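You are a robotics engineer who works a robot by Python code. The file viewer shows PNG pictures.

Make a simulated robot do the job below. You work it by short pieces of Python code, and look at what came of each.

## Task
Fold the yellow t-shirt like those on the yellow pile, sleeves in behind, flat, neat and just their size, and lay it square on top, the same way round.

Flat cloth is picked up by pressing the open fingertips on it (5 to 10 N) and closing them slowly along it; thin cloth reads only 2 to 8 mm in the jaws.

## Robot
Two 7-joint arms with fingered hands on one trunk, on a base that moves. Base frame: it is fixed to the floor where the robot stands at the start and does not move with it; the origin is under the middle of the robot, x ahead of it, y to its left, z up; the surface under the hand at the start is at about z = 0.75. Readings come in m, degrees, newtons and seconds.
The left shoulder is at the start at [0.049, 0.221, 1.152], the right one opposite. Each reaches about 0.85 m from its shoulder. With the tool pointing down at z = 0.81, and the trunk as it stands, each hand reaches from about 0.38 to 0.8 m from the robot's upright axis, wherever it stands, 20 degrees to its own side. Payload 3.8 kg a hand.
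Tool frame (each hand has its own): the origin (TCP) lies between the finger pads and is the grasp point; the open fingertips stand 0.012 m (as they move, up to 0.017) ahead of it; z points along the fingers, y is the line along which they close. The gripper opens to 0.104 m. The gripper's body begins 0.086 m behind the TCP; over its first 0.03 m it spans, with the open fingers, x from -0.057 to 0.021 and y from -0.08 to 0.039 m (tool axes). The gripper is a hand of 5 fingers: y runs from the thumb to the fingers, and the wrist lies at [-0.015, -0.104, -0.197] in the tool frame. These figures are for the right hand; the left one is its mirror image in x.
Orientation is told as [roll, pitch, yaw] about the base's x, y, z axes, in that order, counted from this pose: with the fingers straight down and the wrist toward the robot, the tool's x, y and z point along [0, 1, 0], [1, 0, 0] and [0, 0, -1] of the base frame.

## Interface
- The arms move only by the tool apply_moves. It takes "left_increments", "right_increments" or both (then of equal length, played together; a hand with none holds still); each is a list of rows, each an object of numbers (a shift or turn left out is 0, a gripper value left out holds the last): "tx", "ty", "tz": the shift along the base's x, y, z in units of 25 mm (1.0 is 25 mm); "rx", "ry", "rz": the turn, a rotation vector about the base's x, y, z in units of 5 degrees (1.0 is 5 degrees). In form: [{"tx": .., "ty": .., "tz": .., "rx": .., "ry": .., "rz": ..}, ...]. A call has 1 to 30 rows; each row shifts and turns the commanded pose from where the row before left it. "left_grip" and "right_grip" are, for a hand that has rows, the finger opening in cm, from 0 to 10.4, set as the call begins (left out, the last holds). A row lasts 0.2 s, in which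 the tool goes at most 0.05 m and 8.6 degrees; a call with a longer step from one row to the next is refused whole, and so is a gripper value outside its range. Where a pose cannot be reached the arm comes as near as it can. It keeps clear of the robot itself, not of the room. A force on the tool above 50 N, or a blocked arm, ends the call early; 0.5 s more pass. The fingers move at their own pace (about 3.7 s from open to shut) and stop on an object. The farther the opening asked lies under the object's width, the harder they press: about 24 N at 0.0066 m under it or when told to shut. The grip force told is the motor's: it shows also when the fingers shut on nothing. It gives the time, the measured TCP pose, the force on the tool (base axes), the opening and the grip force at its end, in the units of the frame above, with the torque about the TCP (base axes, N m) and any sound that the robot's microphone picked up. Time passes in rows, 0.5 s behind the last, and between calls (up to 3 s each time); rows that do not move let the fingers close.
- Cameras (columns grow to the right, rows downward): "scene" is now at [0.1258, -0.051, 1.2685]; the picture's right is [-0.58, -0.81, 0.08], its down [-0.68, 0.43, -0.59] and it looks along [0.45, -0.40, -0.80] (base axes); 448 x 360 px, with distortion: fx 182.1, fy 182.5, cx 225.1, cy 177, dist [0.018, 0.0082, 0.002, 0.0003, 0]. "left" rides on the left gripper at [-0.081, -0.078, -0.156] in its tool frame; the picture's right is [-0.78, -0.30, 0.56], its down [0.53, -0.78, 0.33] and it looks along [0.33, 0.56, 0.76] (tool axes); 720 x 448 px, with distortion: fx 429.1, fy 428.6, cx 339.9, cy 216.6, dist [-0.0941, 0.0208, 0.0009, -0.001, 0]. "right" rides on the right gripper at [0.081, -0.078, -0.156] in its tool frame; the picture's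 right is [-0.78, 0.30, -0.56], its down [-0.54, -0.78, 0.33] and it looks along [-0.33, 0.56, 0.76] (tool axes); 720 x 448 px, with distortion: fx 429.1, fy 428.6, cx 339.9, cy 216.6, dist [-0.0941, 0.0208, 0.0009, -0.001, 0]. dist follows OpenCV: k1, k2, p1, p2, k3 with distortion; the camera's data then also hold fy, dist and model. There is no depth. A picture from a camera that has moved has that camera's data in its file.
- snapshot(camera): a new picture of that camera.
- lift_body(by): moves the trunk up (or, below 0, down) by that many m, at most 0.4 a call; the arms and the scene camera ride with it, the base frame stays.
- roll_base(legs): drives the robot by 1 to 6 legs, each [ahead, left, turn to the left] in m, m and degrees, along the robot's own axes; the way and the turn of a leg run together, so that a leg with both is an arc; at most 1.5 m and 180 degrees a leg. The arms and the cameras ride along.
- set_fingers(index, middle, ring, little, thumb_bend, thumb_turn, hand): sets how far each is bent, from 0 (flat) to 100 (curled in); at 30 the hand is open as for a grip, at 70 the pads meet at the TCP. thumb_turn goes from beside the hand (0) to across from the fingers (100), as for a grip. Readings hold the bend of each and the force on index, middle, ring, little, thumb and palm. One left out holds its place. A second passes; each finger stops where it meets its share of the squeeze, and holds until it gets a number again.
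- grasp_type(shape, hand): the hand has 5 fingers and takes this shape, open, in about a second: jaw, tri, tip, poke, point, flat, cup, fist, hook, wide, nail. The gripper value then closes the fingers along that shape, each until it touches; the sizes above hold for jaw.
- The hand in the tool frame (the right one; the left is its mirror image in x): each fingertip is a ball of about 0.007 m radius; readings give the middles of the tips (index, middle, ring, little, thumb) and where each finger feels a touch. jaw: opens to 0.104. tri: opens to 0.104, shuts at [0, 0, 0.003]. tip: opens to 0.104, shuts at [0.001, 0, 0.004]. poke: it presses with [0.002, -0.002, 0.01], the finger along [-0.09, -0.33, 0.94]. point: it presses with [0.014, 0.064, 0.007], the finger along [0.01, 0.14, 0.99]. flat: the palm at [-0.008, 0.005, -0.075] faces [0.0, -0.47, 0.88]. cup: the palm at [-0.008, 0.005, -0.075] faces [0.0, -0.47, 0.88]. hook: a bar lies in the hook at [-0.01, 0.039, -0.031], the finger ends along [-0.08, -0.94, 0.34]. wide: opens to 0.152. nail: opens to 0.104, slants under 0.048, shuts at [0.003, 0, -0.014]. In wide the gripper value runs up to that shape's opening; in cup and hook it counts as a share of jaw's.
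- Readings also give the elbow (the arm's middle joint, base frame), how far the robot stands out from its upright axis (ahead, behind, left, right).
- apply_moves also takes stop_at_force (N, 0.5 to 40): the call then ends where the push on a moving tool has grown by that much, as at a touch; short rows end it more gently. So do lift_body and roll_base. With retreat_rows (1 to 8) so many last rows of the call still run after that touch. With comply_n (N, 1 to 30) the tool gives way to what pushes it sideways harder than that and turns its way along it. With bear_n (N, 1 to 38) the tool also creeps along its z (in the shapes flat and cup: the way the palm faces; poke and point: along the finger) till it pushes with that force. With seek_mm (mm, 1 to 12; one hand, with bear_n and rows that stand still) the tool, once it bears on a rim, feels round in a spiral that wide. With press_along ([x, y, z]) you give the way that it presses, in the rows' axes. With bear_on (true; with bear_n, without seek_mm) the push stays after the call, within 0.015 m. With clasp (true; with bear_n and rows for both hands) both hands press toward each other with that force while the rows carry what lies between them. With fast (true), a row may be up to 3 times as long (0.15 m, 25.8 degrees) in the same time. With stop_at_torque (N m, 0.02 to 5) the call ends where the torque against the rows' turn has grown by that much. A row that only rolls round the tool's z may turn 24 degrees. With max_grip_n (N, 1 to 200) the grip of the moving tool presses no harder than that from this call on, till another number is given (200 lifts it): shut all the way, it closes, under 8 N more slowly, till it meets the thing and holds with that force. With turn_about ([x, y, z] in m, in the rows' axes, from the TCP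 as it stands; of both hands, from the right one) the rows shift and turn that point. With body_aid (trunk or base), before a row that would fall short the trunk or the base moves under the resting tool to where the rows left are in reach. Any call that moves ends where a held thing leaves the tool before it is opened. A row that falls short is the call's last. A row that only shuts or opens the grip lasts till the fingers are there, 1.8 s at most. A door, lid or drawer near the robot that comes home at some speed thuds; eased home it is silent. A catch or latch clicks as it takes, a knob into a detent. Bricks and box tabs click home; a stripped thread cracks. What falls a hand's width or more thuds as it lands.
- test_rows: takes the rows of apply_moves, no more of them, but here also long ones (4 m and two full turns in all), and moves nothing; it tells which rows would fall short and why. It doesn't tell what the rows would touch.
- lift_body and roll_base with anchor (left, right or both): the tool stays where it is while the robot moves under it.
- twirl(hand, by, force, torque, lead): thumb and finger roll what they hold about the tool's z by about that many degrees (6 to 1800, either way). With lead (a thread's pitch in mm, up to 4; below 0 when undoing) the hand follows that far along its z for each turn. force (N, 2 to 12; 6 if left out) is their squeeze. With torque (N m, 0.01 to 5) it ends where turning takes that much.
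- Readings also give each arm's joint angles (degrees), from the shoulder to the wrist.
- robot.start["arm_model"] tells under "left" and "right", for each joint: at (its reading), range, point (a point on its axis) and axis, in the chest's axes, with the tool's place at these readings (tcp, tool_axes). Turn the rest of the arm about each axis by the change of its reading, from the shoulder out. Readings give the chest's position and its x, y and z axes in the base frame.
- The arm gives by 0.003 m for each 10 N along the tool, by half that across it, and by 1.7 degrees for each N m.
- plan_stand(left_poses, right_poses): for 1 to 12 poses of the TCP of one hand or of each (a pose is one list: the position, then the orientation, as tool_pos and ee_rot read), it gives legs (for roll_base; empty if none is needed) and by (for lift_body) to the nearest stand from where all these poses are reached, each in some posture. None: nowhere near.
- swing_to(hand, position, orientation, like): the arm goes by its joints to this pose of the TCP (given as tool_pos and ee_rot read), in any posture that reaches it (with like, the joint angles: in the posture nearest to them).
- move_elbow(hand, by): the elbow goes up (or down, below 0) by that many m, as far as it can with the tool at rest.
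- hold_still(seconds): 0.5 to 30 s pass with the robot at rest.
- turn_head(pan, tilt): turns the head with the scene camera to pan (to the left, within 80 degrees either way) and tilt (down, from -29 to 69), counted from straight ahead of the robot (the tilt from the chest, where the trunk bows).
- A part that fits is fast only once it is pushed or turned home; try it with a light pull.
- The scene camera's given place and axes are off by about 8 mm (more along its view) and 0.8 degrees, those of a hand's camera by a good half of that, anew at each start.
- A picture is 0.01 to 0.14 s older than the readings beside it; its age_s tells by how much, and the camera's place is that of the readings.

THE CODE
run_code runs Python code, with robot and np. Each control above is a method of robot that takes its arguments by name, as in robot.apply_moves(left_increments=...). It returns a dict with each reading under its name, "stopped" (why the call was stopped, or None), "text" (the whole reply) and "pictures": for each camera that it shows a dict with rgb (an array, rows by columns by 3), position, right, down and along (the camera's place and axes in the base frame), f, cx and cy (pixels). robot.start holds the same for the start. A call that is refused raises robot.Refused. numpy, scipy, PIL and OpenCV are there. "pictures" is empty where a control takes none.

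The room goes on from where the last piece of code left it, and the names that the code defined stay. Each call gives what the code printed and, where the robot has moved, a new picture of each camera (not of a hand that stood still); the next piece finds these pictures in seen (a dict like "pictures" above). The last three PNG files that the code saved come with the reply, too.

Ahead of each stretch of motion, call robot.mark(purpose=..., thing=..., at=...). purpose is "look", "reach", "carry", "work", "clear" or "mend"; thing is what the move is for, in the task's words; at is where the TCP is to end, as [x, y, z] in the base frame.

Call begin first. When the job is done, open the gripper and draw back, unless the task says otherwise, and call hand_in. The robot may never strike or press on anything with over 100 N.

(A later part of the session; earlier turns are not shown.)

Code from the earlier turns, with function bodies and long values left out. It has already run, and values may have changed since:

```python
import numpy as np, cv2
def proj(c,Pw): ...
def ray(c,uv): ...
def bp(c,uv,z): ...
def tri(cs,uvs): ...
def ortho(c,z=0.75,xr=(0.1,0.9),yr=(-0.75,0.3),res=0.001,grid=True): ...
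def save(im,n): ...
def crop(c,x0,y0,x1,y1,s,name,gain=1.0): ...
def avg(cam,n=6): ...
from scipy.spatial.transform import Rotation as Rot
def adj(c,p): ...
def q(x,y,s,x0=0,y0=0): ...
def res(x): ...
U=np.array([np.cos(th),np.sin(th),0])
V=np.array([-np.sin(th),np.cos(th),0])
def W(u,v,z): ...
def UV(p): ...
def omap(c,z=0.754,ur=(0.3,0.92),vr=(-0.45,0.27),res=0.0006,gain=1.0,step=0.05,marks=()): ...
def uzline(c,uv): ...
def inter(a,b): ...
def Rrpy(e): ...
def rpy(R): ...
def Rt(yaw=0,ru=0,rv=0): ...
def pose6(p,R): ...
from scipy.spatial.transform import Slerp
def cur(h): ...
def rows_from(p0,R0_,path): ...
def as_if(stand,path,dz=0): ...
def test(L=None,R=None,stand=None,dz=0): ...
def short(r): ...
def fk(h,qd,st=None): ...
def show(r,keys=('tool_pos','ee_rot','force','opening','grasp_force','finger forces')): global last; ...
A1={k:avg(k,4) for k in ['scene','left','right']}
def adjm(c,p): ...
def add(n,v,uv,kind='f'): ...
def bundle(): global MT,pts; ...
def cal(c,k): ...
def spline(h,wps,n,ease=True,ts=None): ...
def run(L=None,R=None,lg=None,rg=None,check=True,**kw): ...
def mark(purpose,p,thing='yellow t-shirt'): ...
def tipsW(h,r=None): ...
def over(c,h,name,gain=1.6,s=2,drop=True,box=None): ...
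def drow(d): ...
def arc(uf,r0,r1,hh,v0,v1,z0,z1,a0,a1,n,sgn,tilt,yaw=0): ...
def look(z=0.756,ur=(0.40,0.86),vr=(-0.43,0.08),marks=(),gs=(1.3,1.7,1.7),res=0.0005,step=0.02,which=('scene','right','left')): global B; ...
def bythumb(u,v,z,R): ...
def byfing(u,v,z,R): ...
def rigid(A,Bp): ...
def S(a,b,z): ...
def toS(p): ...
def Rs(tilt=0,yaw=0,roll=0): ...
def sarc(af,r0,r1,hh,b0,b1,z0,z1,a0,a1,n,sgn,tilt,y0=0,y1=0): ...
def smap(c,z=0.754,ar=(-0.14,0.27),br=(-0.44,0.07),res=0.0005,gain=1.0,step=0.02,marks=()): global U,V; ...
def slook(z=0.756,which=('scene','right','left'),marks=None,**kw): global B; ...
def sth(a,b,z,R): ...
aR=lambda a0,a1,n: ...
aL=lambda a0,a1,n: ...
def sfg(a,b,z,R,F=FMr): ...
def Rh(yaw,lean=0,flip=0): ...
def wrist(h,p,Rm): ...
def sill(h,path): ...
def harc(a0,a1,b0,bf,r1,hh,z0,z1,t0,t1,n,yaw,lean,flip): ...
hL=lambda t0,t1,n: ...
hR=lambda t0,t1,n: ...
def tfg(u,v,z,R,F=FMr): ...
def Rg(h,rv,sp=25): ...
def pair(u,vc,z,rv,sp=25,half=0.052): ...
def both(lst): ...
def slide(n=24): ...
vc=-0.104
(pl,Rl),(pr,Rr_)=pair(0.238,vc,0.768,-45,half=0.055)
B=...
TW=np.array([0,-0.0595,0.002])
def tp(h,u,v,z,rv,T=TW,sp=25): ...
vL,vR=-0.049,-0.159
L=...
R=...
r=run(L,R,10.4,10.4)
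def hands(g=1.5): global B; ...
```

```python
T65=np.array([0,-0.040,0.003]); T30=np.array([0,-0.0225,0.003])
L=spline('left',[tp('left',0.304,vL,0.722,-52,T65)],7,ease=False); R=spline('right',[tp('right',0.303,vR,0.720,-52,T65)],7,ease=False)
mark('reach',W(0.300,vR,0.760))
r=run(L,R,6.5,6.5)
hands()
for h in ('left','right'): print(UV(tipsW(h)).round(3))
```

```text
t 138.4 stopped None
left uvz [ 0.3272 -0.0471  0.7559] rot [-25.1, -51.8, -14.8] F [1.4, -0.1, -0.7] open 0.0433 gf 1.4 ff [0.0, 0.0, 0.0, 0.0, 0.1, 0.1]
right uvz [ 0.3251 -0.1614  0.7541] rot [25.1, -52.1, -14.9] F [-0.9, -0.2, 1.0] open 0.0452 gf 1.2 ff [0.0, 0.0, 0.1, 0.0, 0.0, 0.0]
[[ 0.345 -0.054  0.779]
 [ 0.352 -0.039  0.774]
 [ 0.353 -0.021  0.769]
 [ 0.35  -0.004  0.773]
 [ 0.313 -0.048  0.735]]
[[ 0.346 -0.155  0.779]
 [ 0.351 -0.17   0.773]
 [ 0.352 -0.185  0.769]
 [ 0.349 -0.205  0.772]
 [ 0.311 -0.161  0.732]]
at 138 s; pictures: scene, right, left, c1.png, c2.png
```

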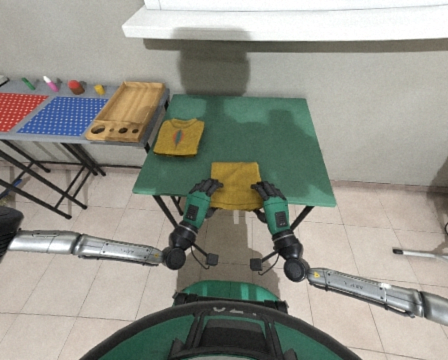

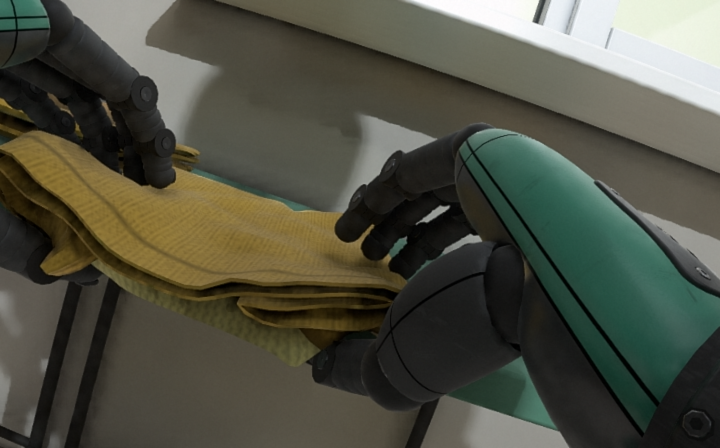

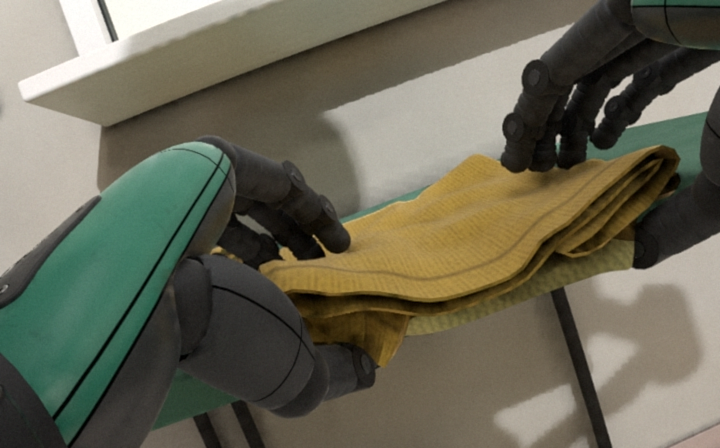

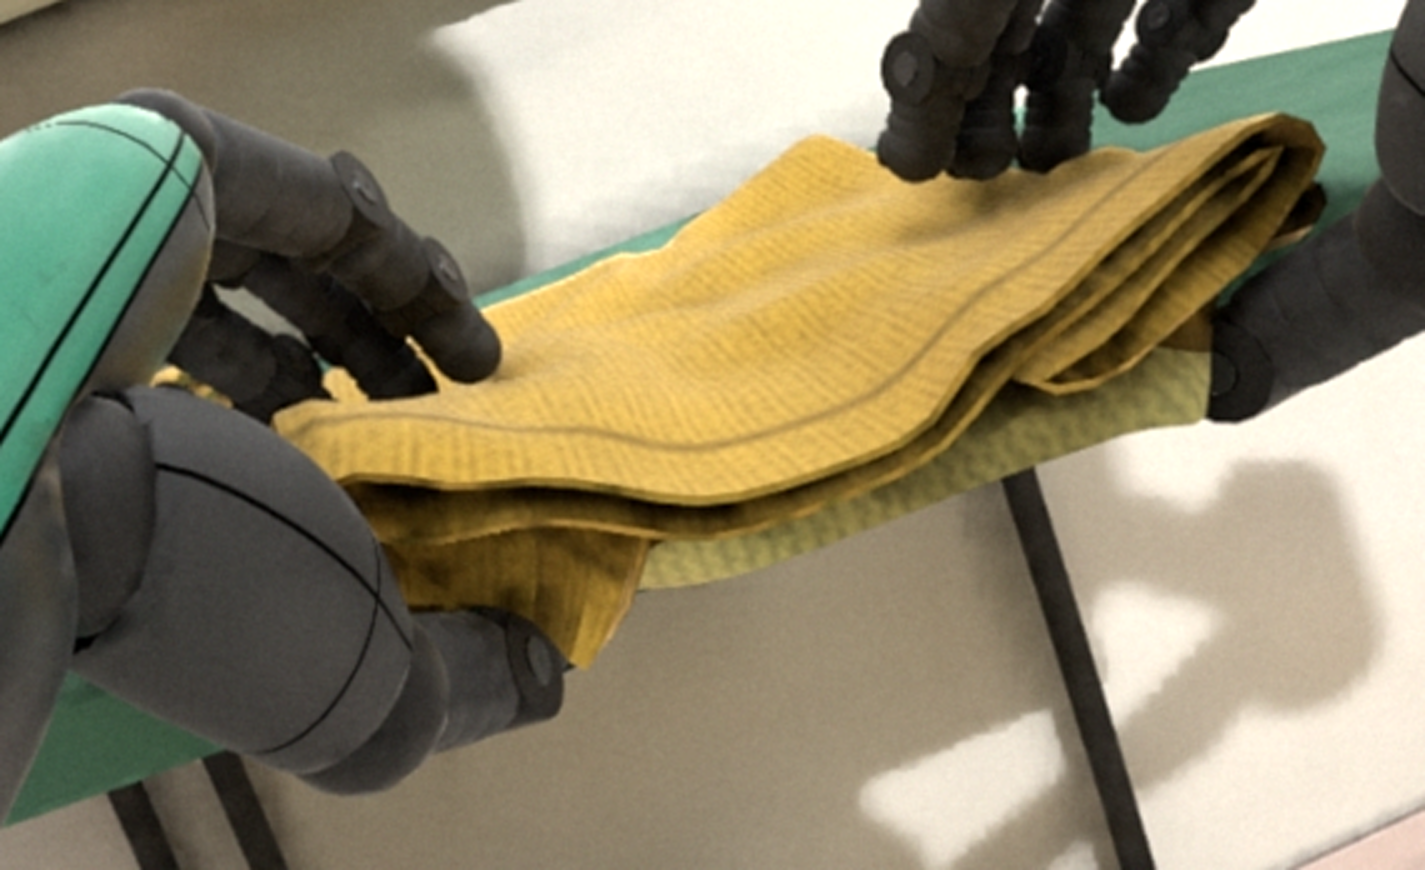

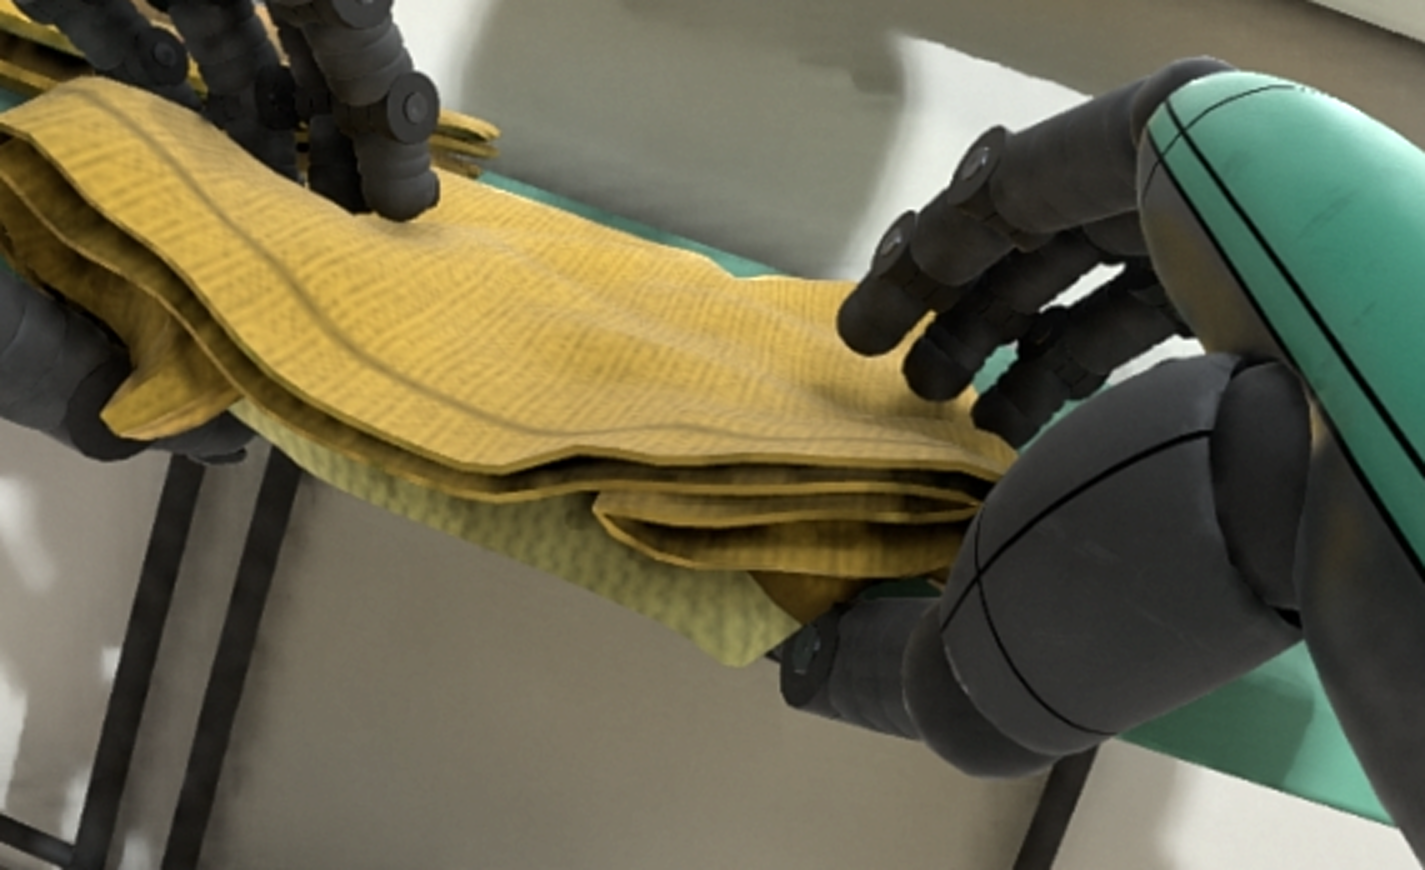

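```python
def hp(h,u,v,z,rv,sp=25): return (W(u,v,z),Rg(h,rv,sp))
vL,vR=-0.048,-0.1605
L=spline('left',[hp('left',0.319,vL,0.769,-54)],3); R=spline('right',[hp('right',0.318,vR,0.766,-54)],3)
r=run(L,R)
for h in ('left','right'): print(UV(tipsW(h)).round(3))
L=spline('left',[hp('left',0.309,vL,0.769,-55)],7,ease=False); R=spline('right',[hp('right',0.308,vR,0.765,-55)],7,ease=False)
L+=[(L[-1][0]-U*0.0003*i,L[-1][1]) for i in (1,2,3)]; R+=[(R[-1][0]-U*0.0003*i,R[-1][1]) for i in (1,2,3)]
r=run(L,R,0,0,max_grip_n=14)
print(r['left_fingertips'],r['right_fingertips'])
hands()
for h in ('left','right'): print(UV(tipsW(h)).round(3))
```

```text
t 139.4 stopped stopped in row 3 (right hand): the held thing left the tool; the commanded pose is now the measured one
left uvz [ 0.3178 -0.048   0.7691] rot [-24.7, -54.0, -15.1] F [1.3, 0.2, -0.8] open 0.0369 gf 0.9 ff [0.1, 0.1, 0.0, 0.1, 0.0, 0.1]
right uvz [ 0.3182 -0.1599  0.7654] rot [25.2, -53.8, -15.5] F [-1.0, -0.4, 1.3] open 0.0574 gf 0.1 ff [0.0, 0.1, 0.0, 0.0, 0.0, 0.1]
[[ 0.334 -0.054  0.79 ]
 [ 0.341 -0.04   0.787]
 [ 0.34  -0.023  0.78 ]
 [ 0.337 -0.005  0.785]
 [ 0.304 -0.049  0.746]]
[[ 0.341 -0.153  0.794]
 [ 0.347 -0.168  0.79 ]
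 [ 0.35  -0.186  0.789]
 [ 0.347 -0.205  0.793]
 [ 0.298 -0.158  0.735]]
t 142.0 stopped None
left uvz [ 0.3092 -0.0484  0.7694] rot [-24.6, -55.1, -15.1] F [1.7, 0.1, -0.6] open 0.0141 gf 14.0 ff [0.0, 0.0, 0.1, 0.0, 0.0, 0.0]
right uvz [ 0.3073 -0.1605  0.7653] rot [25.3, -54.8, -15.0] F [-0.8, -0.2, 1.6] open 0.0 gf 5.4 ff [0.0, 0.0, 0.1, 0.1, 0.0, 0.0]
[[-0.0062, 0.0139, 0.0038], [0.0111, 0.014, 0.0026], [0.028, 0.0098, 0.0007], [0.0428, 0.0116, -0.0118], [-0.0016, -0.0054, -0.0003]] [[0.0062, 0.0054, 0.0053], [-0.0123, 0.0047, 0.0054], [-0.0281, 0.0024, 0.0004], [-0.0431, 0.0033, -0.0119], [-0.0005, -0.0143, 0.0047]]
[[ 0.318 -0.056  0.78 ]
 [ 0.323 -0.039  0.777]
 [ 0.325 -0.023  0.77 ]
 [ 0.322 -0.005  0.775]
 [ 0.305 -0.05   0.766]]
[[ 0.312 -0.153  0.768]
 [ 0.318 -0.169  0.763]
 [ 0.319 -0.186  0.76 ]
 [ 0.315 -0.205  0.764]
 [ 0.303 -0.159  0.751]]
at 143 s; pictures: scene, right, left, c1.png, c2.png
```

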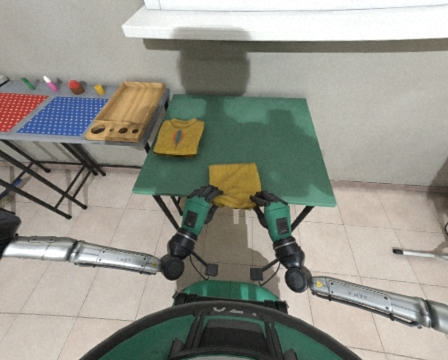

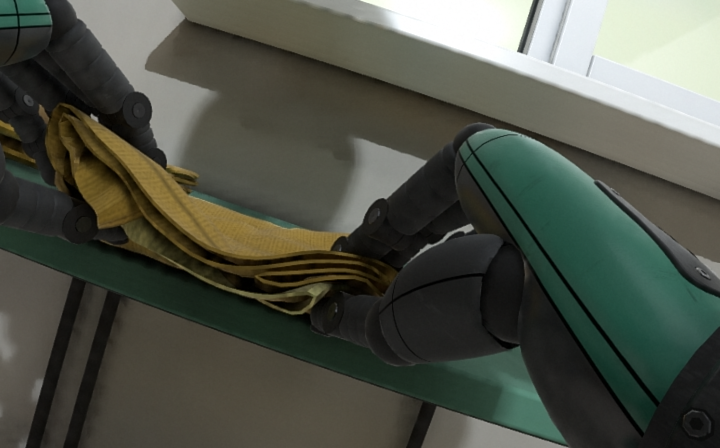

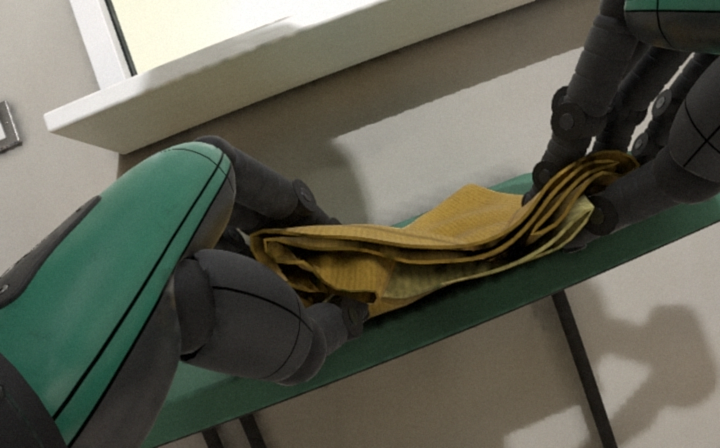

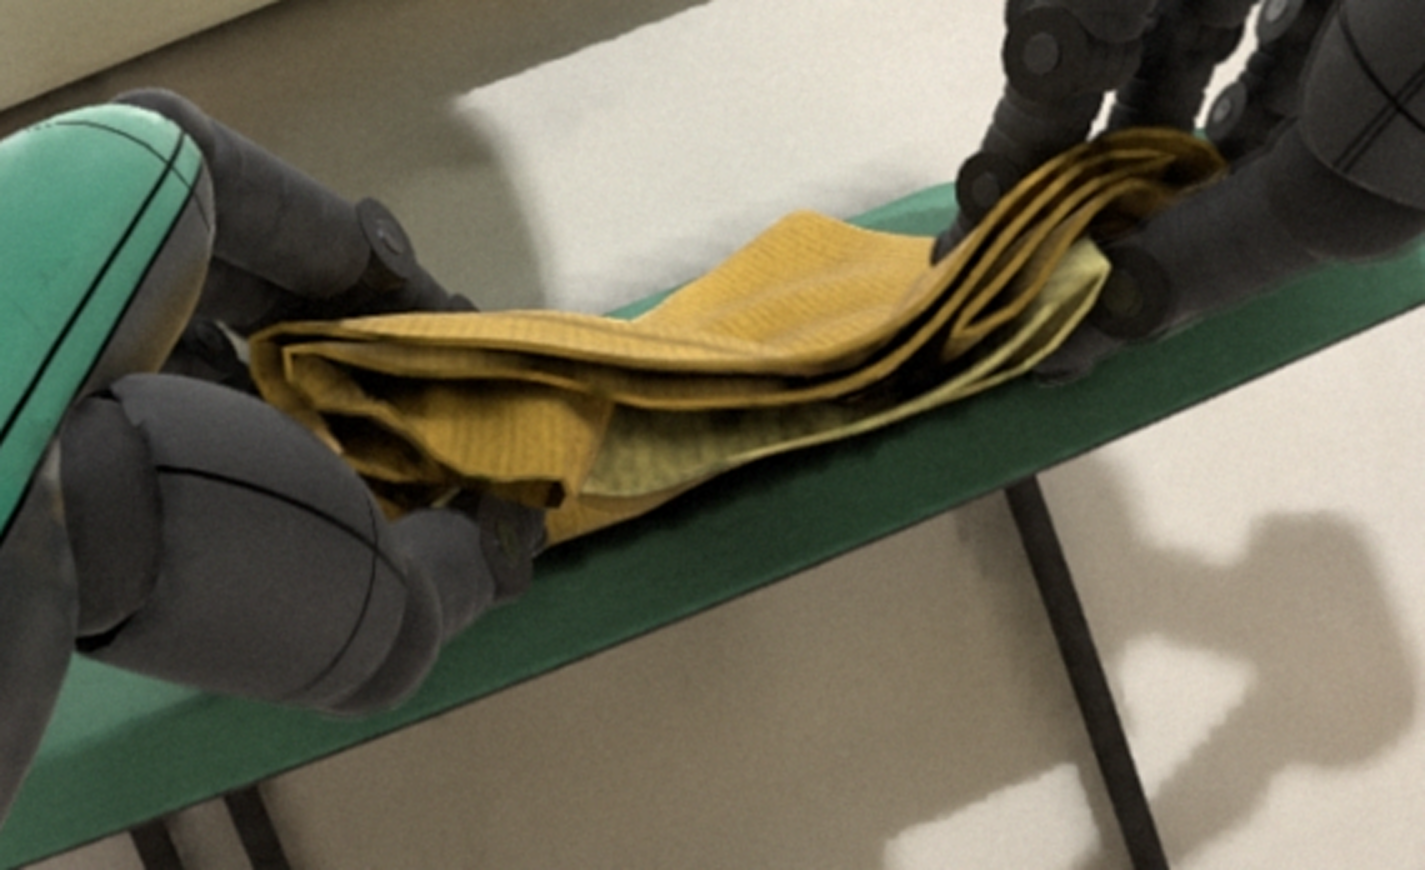

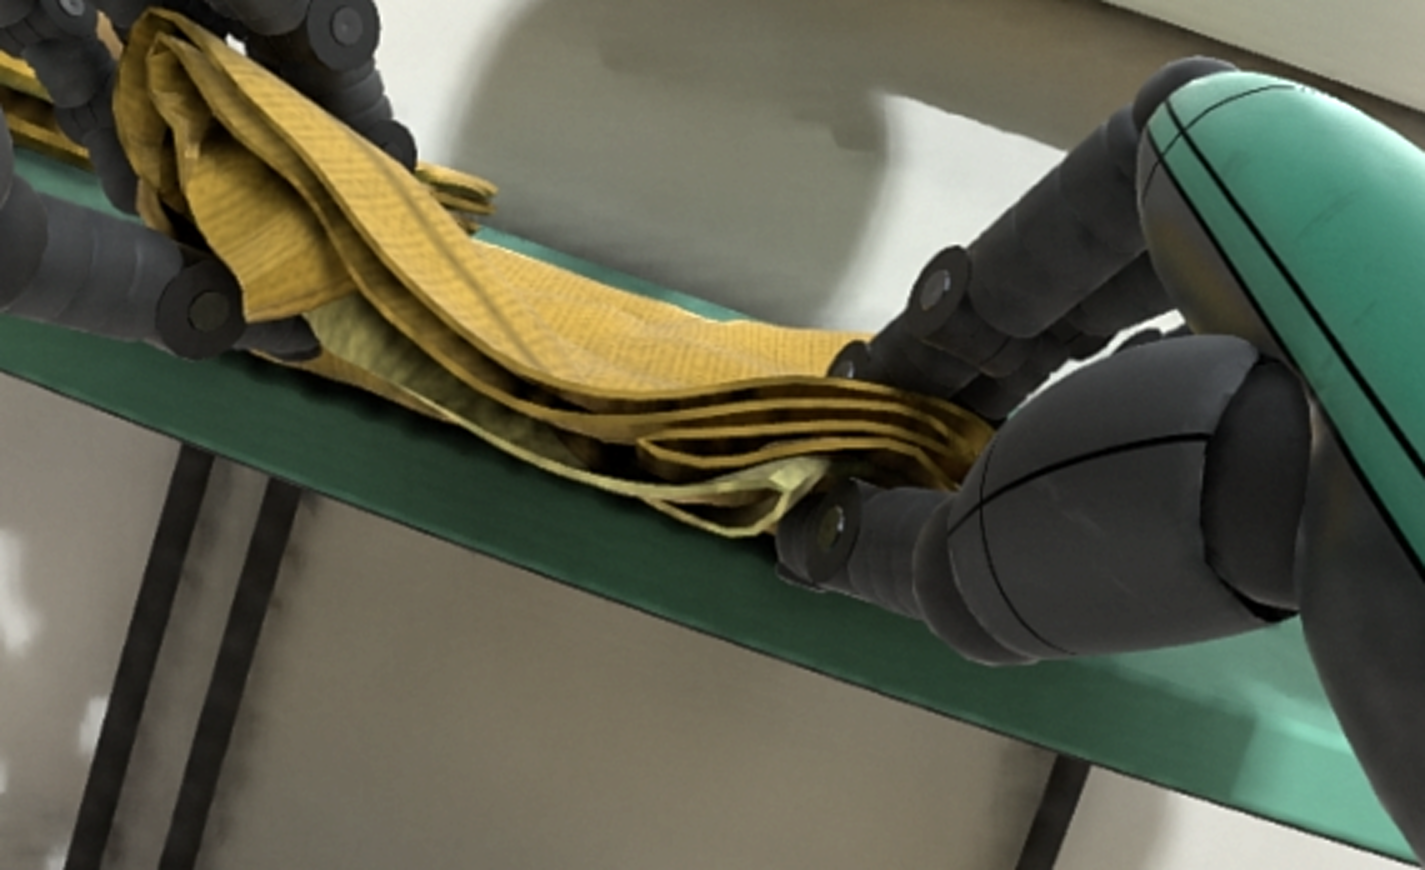

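```python
s=robot.snapshot(camera='scene')
print({k:s[k] for k in s if 'grasp' in k or 'opening' in k or 'fingertips' in k})
def path2(wps,n,ts=None,dz=(0.002,-0.002),half=0.0565):
    Lw=[hp('left',u,v+half,z+dz[0],rv) for u,v,z,rv in wps]; Rw=[hp('right',u,v-half,z+dz[1],rv) for u,v,z,rv in wps]
    return spline('left',Lw,n,ts=ts),spline('right',Rw,n,ts=ts)
vc=-0.1045
L,R=path2([(0.313,vc,0.805,-46),(0.338,vc,0.855,-33),(0.385,vc,0.90,-18)],12,ts=[0,0.27,0.62,1])
mark('carry',W(0.42,vc-0.0565,0.965))
r=run(L,R)
Sc=cal(avg('scene',4),'scene'); crop(Sc,150,100,320,260,6,'c1.png',1.3)
```

```text
{}
t 145.4 stopped None
left uvz [ 0.3846 -0.0474  0.9011] rot [-25.1, -17.9, -14.8] F [0.5, 0.5, -0.4] open 0.0106 gf 13.9 ff [0.0, 0.1, 0.0, 0.1, 0.0, 0.0]
right uvz [ 0.3849 -0.1611  0.8973] rot [24.6, -18.1, -14.7] F [-1.0, 0.5, 0.6] open 0.0 gf 13.9 ff [0.0, 0.1, 0.1, 0.1, 0.0, 0.0]
at 148 s; pictures: scene, right, left, c1.png
```

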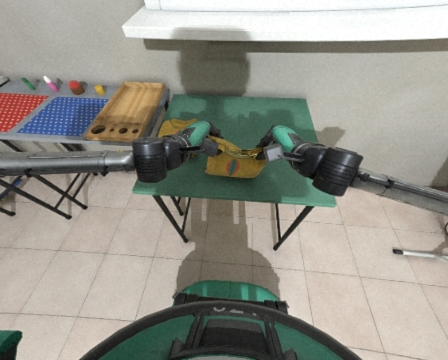

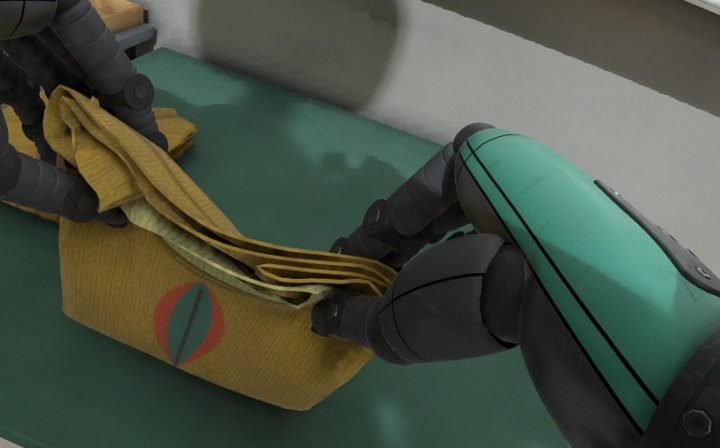

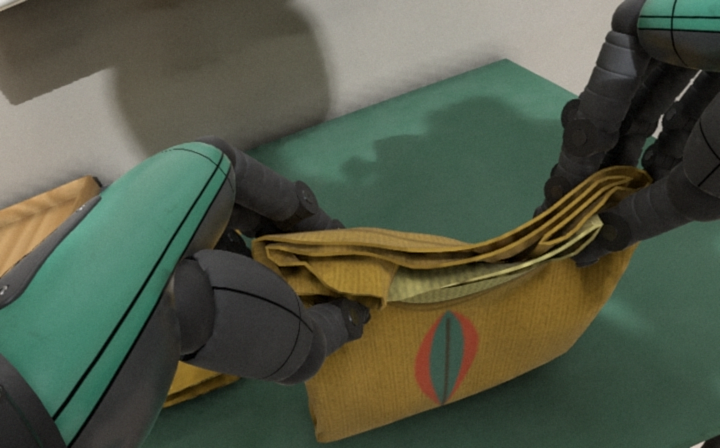

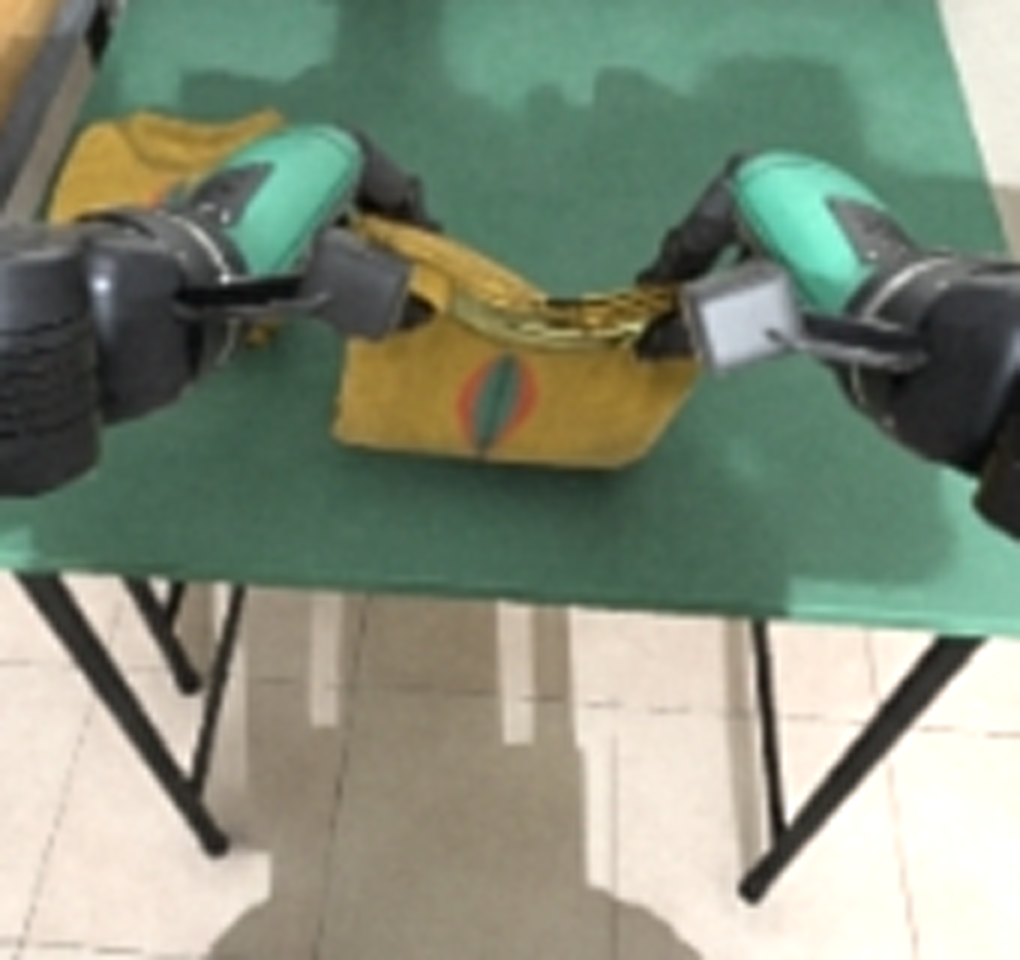

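```python
L,R=path2([(0.405,vc,0.975,-10)],6,half=0.0585)
r=run(L,R)
mark('carry',W(0.475,0.06,0.975))
r=robot.roll_base(legs=[[0.065,0.222,0]]); show(r); print(UV(np.array(r['robot x, y, heading'][:2]+[0])),r['robot x, y, heading'])
B={k:cal(avg(k,4 if k=='scene' else 2),k) for k in ('scene','left','right')}
crop(B['scene'],150,100,320,260,6,'c1.png',1.3); crop(B['left'],0,0,720,448,2,'c2.png',1.4); crop(B['right'],0,0,720,448,2,'c3.png',1.4)
```

```text
t 153.9 stopped None
left uvz [ 0.4051 -0.0464  0.9777] rot [-25.3, -10.1, -14.8] F [0.5, 0.3, -0.4] open 0.0106 gf 14.0 ff [0.0, 0.1, 0.1, 0.0, 0.0, 0.1]
right uvz [ 0.4053 -0.1622  0.973 ] rot [25.1, -10.2, -15.2] F [-0.9, 0.6, 0.7] open 0.0 gf 14.4 ff [0.0, 0.1, 0.0, 0.1, 0.0, 0.1]
t 156.8 stopped None
left uvz [0.468  0.1802 0.9778] rot [-25.2, -10.2, -14.5] F [0.4, 0.1, -0.3] open 0.0106 gf 13.9 ff [0.1, 0.1, 0.0, 0.0, 0.0, 0.0]
right uvz [0.469  0.0641 0.9729] rot [25.1, -10.3, -14.9] F [-0.7, 0.6, 0.7] open 0.0 gf 13.8 ff [0.0, 0.0, 0.1, 0.1, 0.0, 0.0]
[-0.02666399  0.12359904  0.        ] [0.006, 0.1263, -14.2]
at 159 s; pictures: scene, right, left, c1.png, c2.png, c3.png
```

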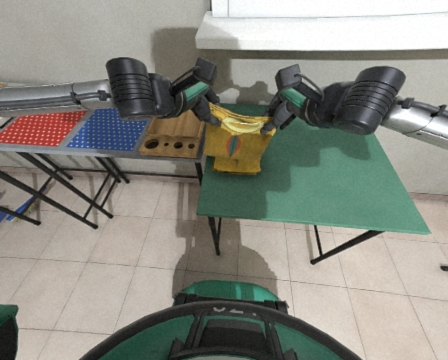

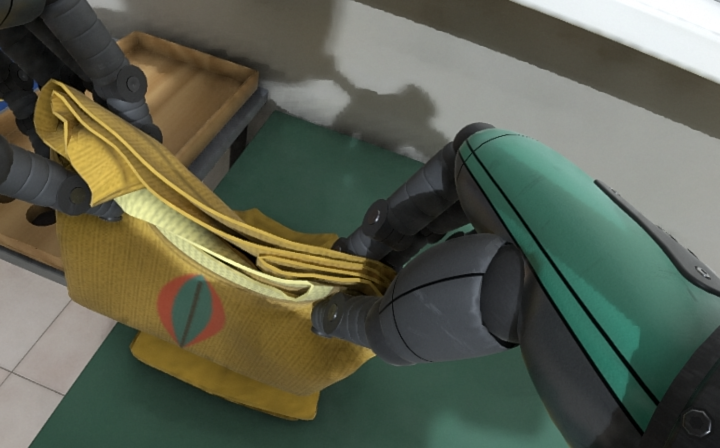

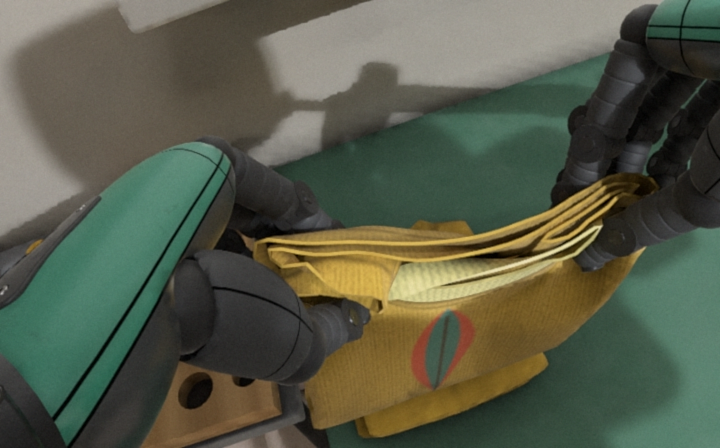

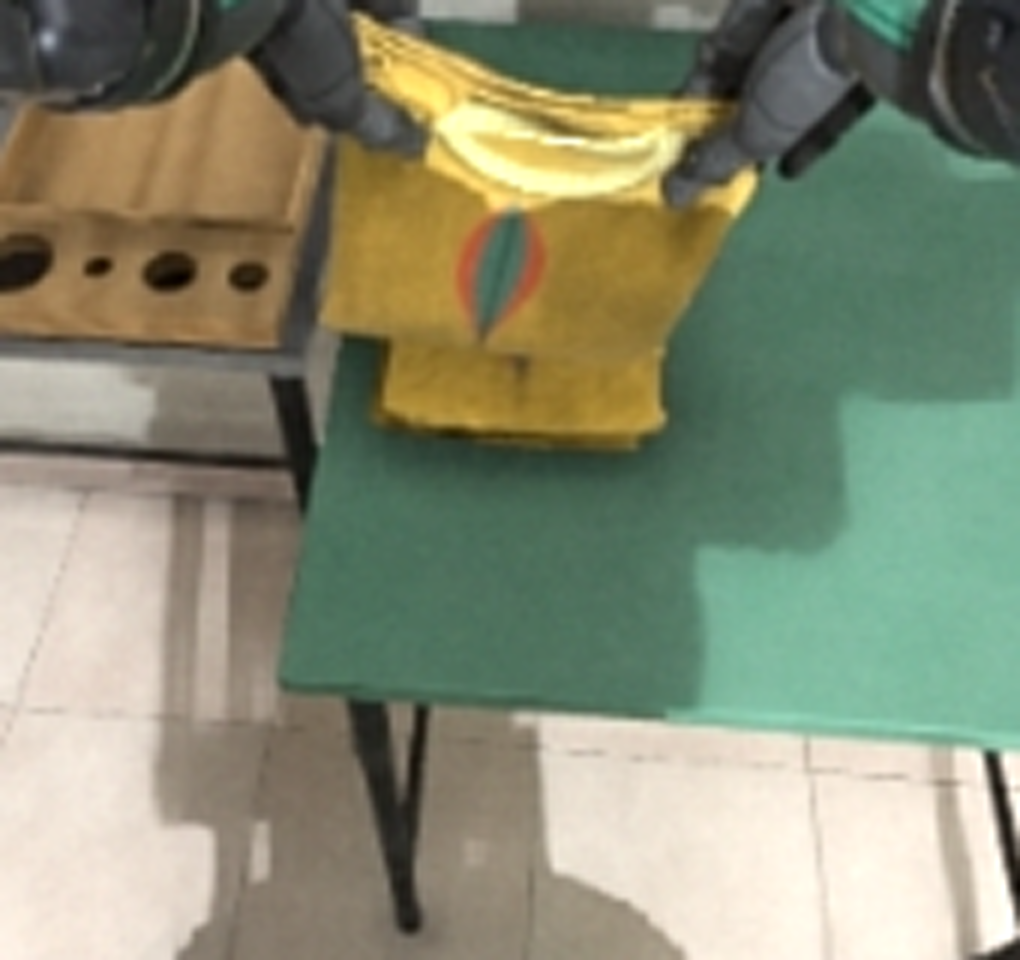

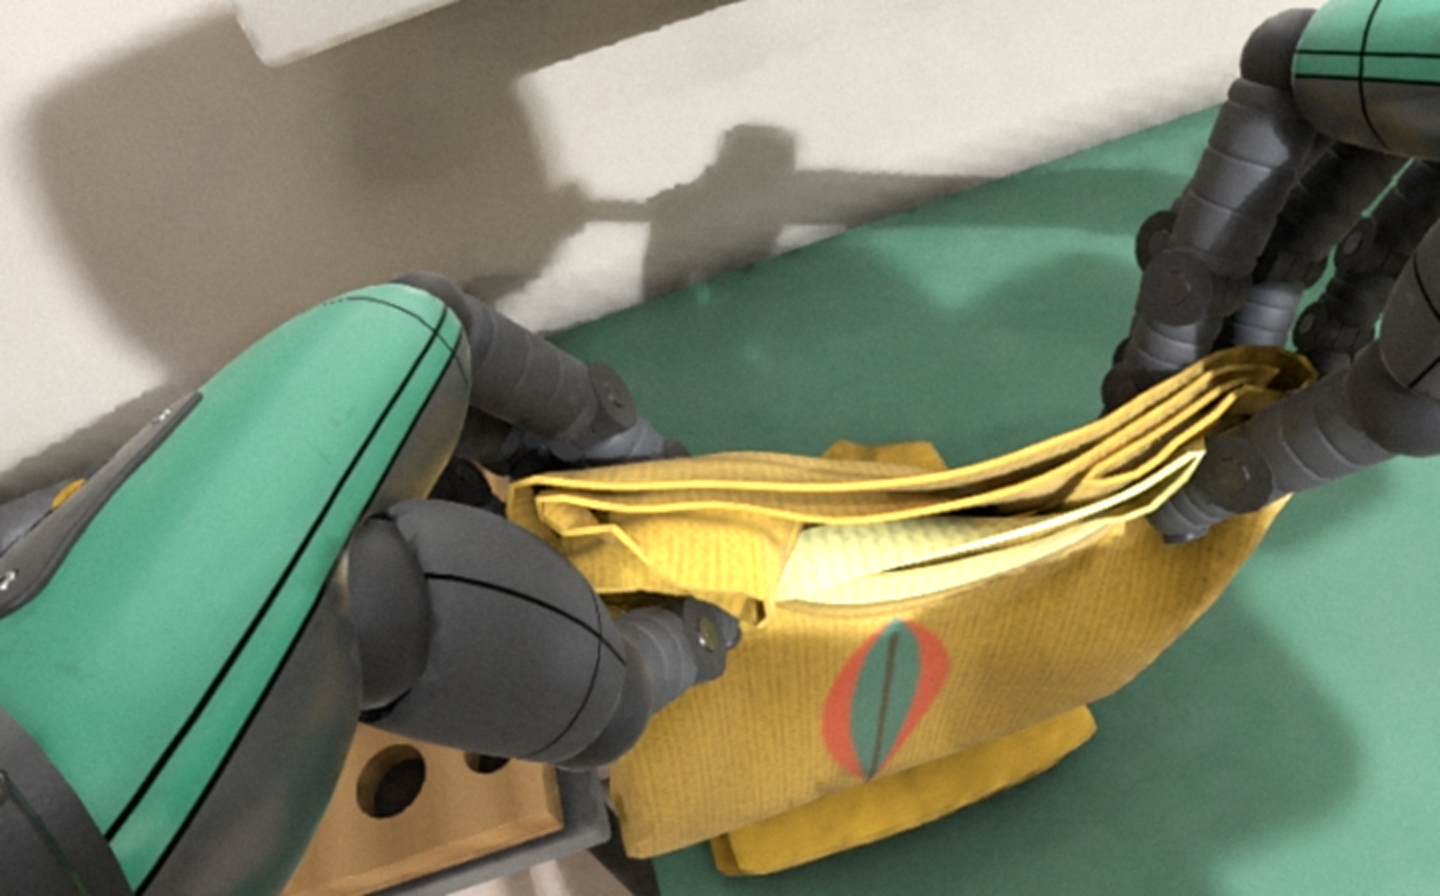

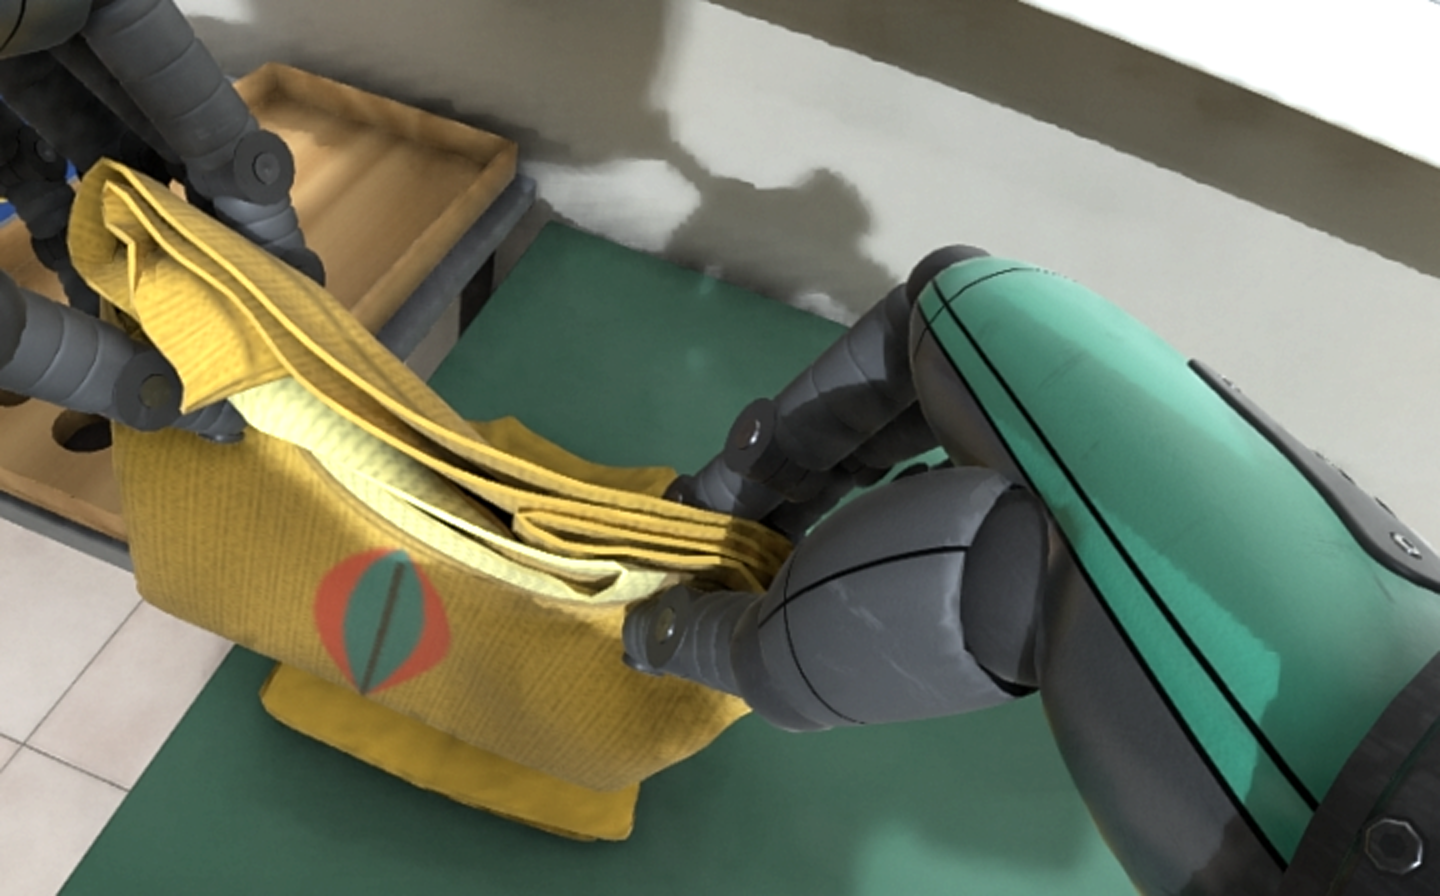

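```python
for n,a,b,c_ in [('BL',(628,855),(140,598),(322,325)),('BR',(1110,692),(625,792),(660,355)),('leafB',(868,780),(363,694),(482,342)),('leafT',(897,620),(402,550),(513,208)),('pileNL',(738,872),(266,708),(386,414)),('pileNR',(1096,730),(630,838),(664,425))]:
    p,e=tri([B['left'],B['right'],B['scene']],[q(*a,2),q(*b,2),q(*c_,6,150,100)]); p2,e2=tri([B['left'],B['right']],[q(*a,2),q(*b,2)]); print(n,UV(p).round(4),np.round(e,4),UV(p2).round(4))
print(UV(bp(B['scene'],[q(386,414,6,150,100),q(664,425,6,150,100),q(520,365,6,150,100)],0.783)).round(4))
print('tNL',UV(bp(B['scene'],[q(279,686,6,150,100)],0.7505)).round(4))
```

```text
BL [0.463  0.2284 0.8651] [0.0013 0.0006 0.0007] [0.4644 0.2302 0.8609]
BR [0.4643 0.0611 0.8534] [0.0034 0.0022 0.0013] [0.4665 0.0598 0.8457]
leafB [0.4621 0.1491 0.86  ] [0.0015 0.0012 0.0006] [0.4626 0.1495 0.8586]
leafT [0.467  0.1357 0.9441] [0.0011 0.0013 0.0011] [0.466  0.1351 0.9467]
pileNL [0.4725 0.2029 0.7823] [0.0023 0.0013 0.0011] [0.4752 0.2054 0.7725]
pileNR [0.4749 0.0488 0.7837] [0.0023 0.0015 0.0011] [0.4761 0.0483 0.779 ]
[[0.4729 0.202  0.783 ]
 [0.4762 0.0477 0.783 ]
 [0.5136 0.1289 0.783 ]]
tNL [[0.322  0.2413 0.7505]]
at 159 s; pictures: none, as the robot has not moved
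```

```python
EZ=np.array([0,0,1.])
def pairp(u,v,z,rv,beta,phi,half=0.0585,sp=25):
    n=-np.sin(np.radians(beta))*U+np.cos(np.radians(beta))*EZ
    Q=Rot.from_rotvec(n*np.radians(phi)).as_matrix(); m=W(u,v,z)
    return (m+Q@V*half+EZ*0.002,Q@Rg('left',rv,sp)),(m-Q@V*half-EZ*0.002,Q@Rg('right',rv,sp))
def path3(wps,n,**kw):
    Lw,Rw=both([pairp(*w) for w in wps]); return spline('left',Lw,n,**kw),spline('right',Rw,n,**kw)
L,R=path3([(0.462,0.123,0.955,-10,90,6),(0.459,0.123,0.936,-10,90,8)],8)
mark('carry',pairp(0.617,0.123,0.812,10,0,8)[1][0])
r=run(L,R)
B={k:cal(avg(k,4 if k=='scene' else 2),k) for k in ('scene','left','right')}
crop(B['scene'],180,100,300,210,8,'c1.png',1.3); crop(B['left'],200,150,720,448,2.5,'c2.png',1.4); crop(B['right'],0,100,520,448,2.5,'c3.png',1.4)
```

```text
t 160.8 stopped None
left uvz [0.4591 0.181  0.9297] rot [-33.1, -10.0, -13.4] F [0.5, 0.4, 0.0] open 0.0106 gf 14.3 ff [0.0, 0.0, 0.0, 0.1, 0.0, 0.1]
right uvz [0.4583 0.0662 0.9419] rot [17.1, -9.8, -13.6] F [-0.6, 0.4, 0.6] open 0.0 gf 14.0 ff [0.0, 0.0, 0.0, 0.1, 0.0, 0.0]
at 161 s; pictures: scene, right, left, c1.png, c2.png, c3.png
```

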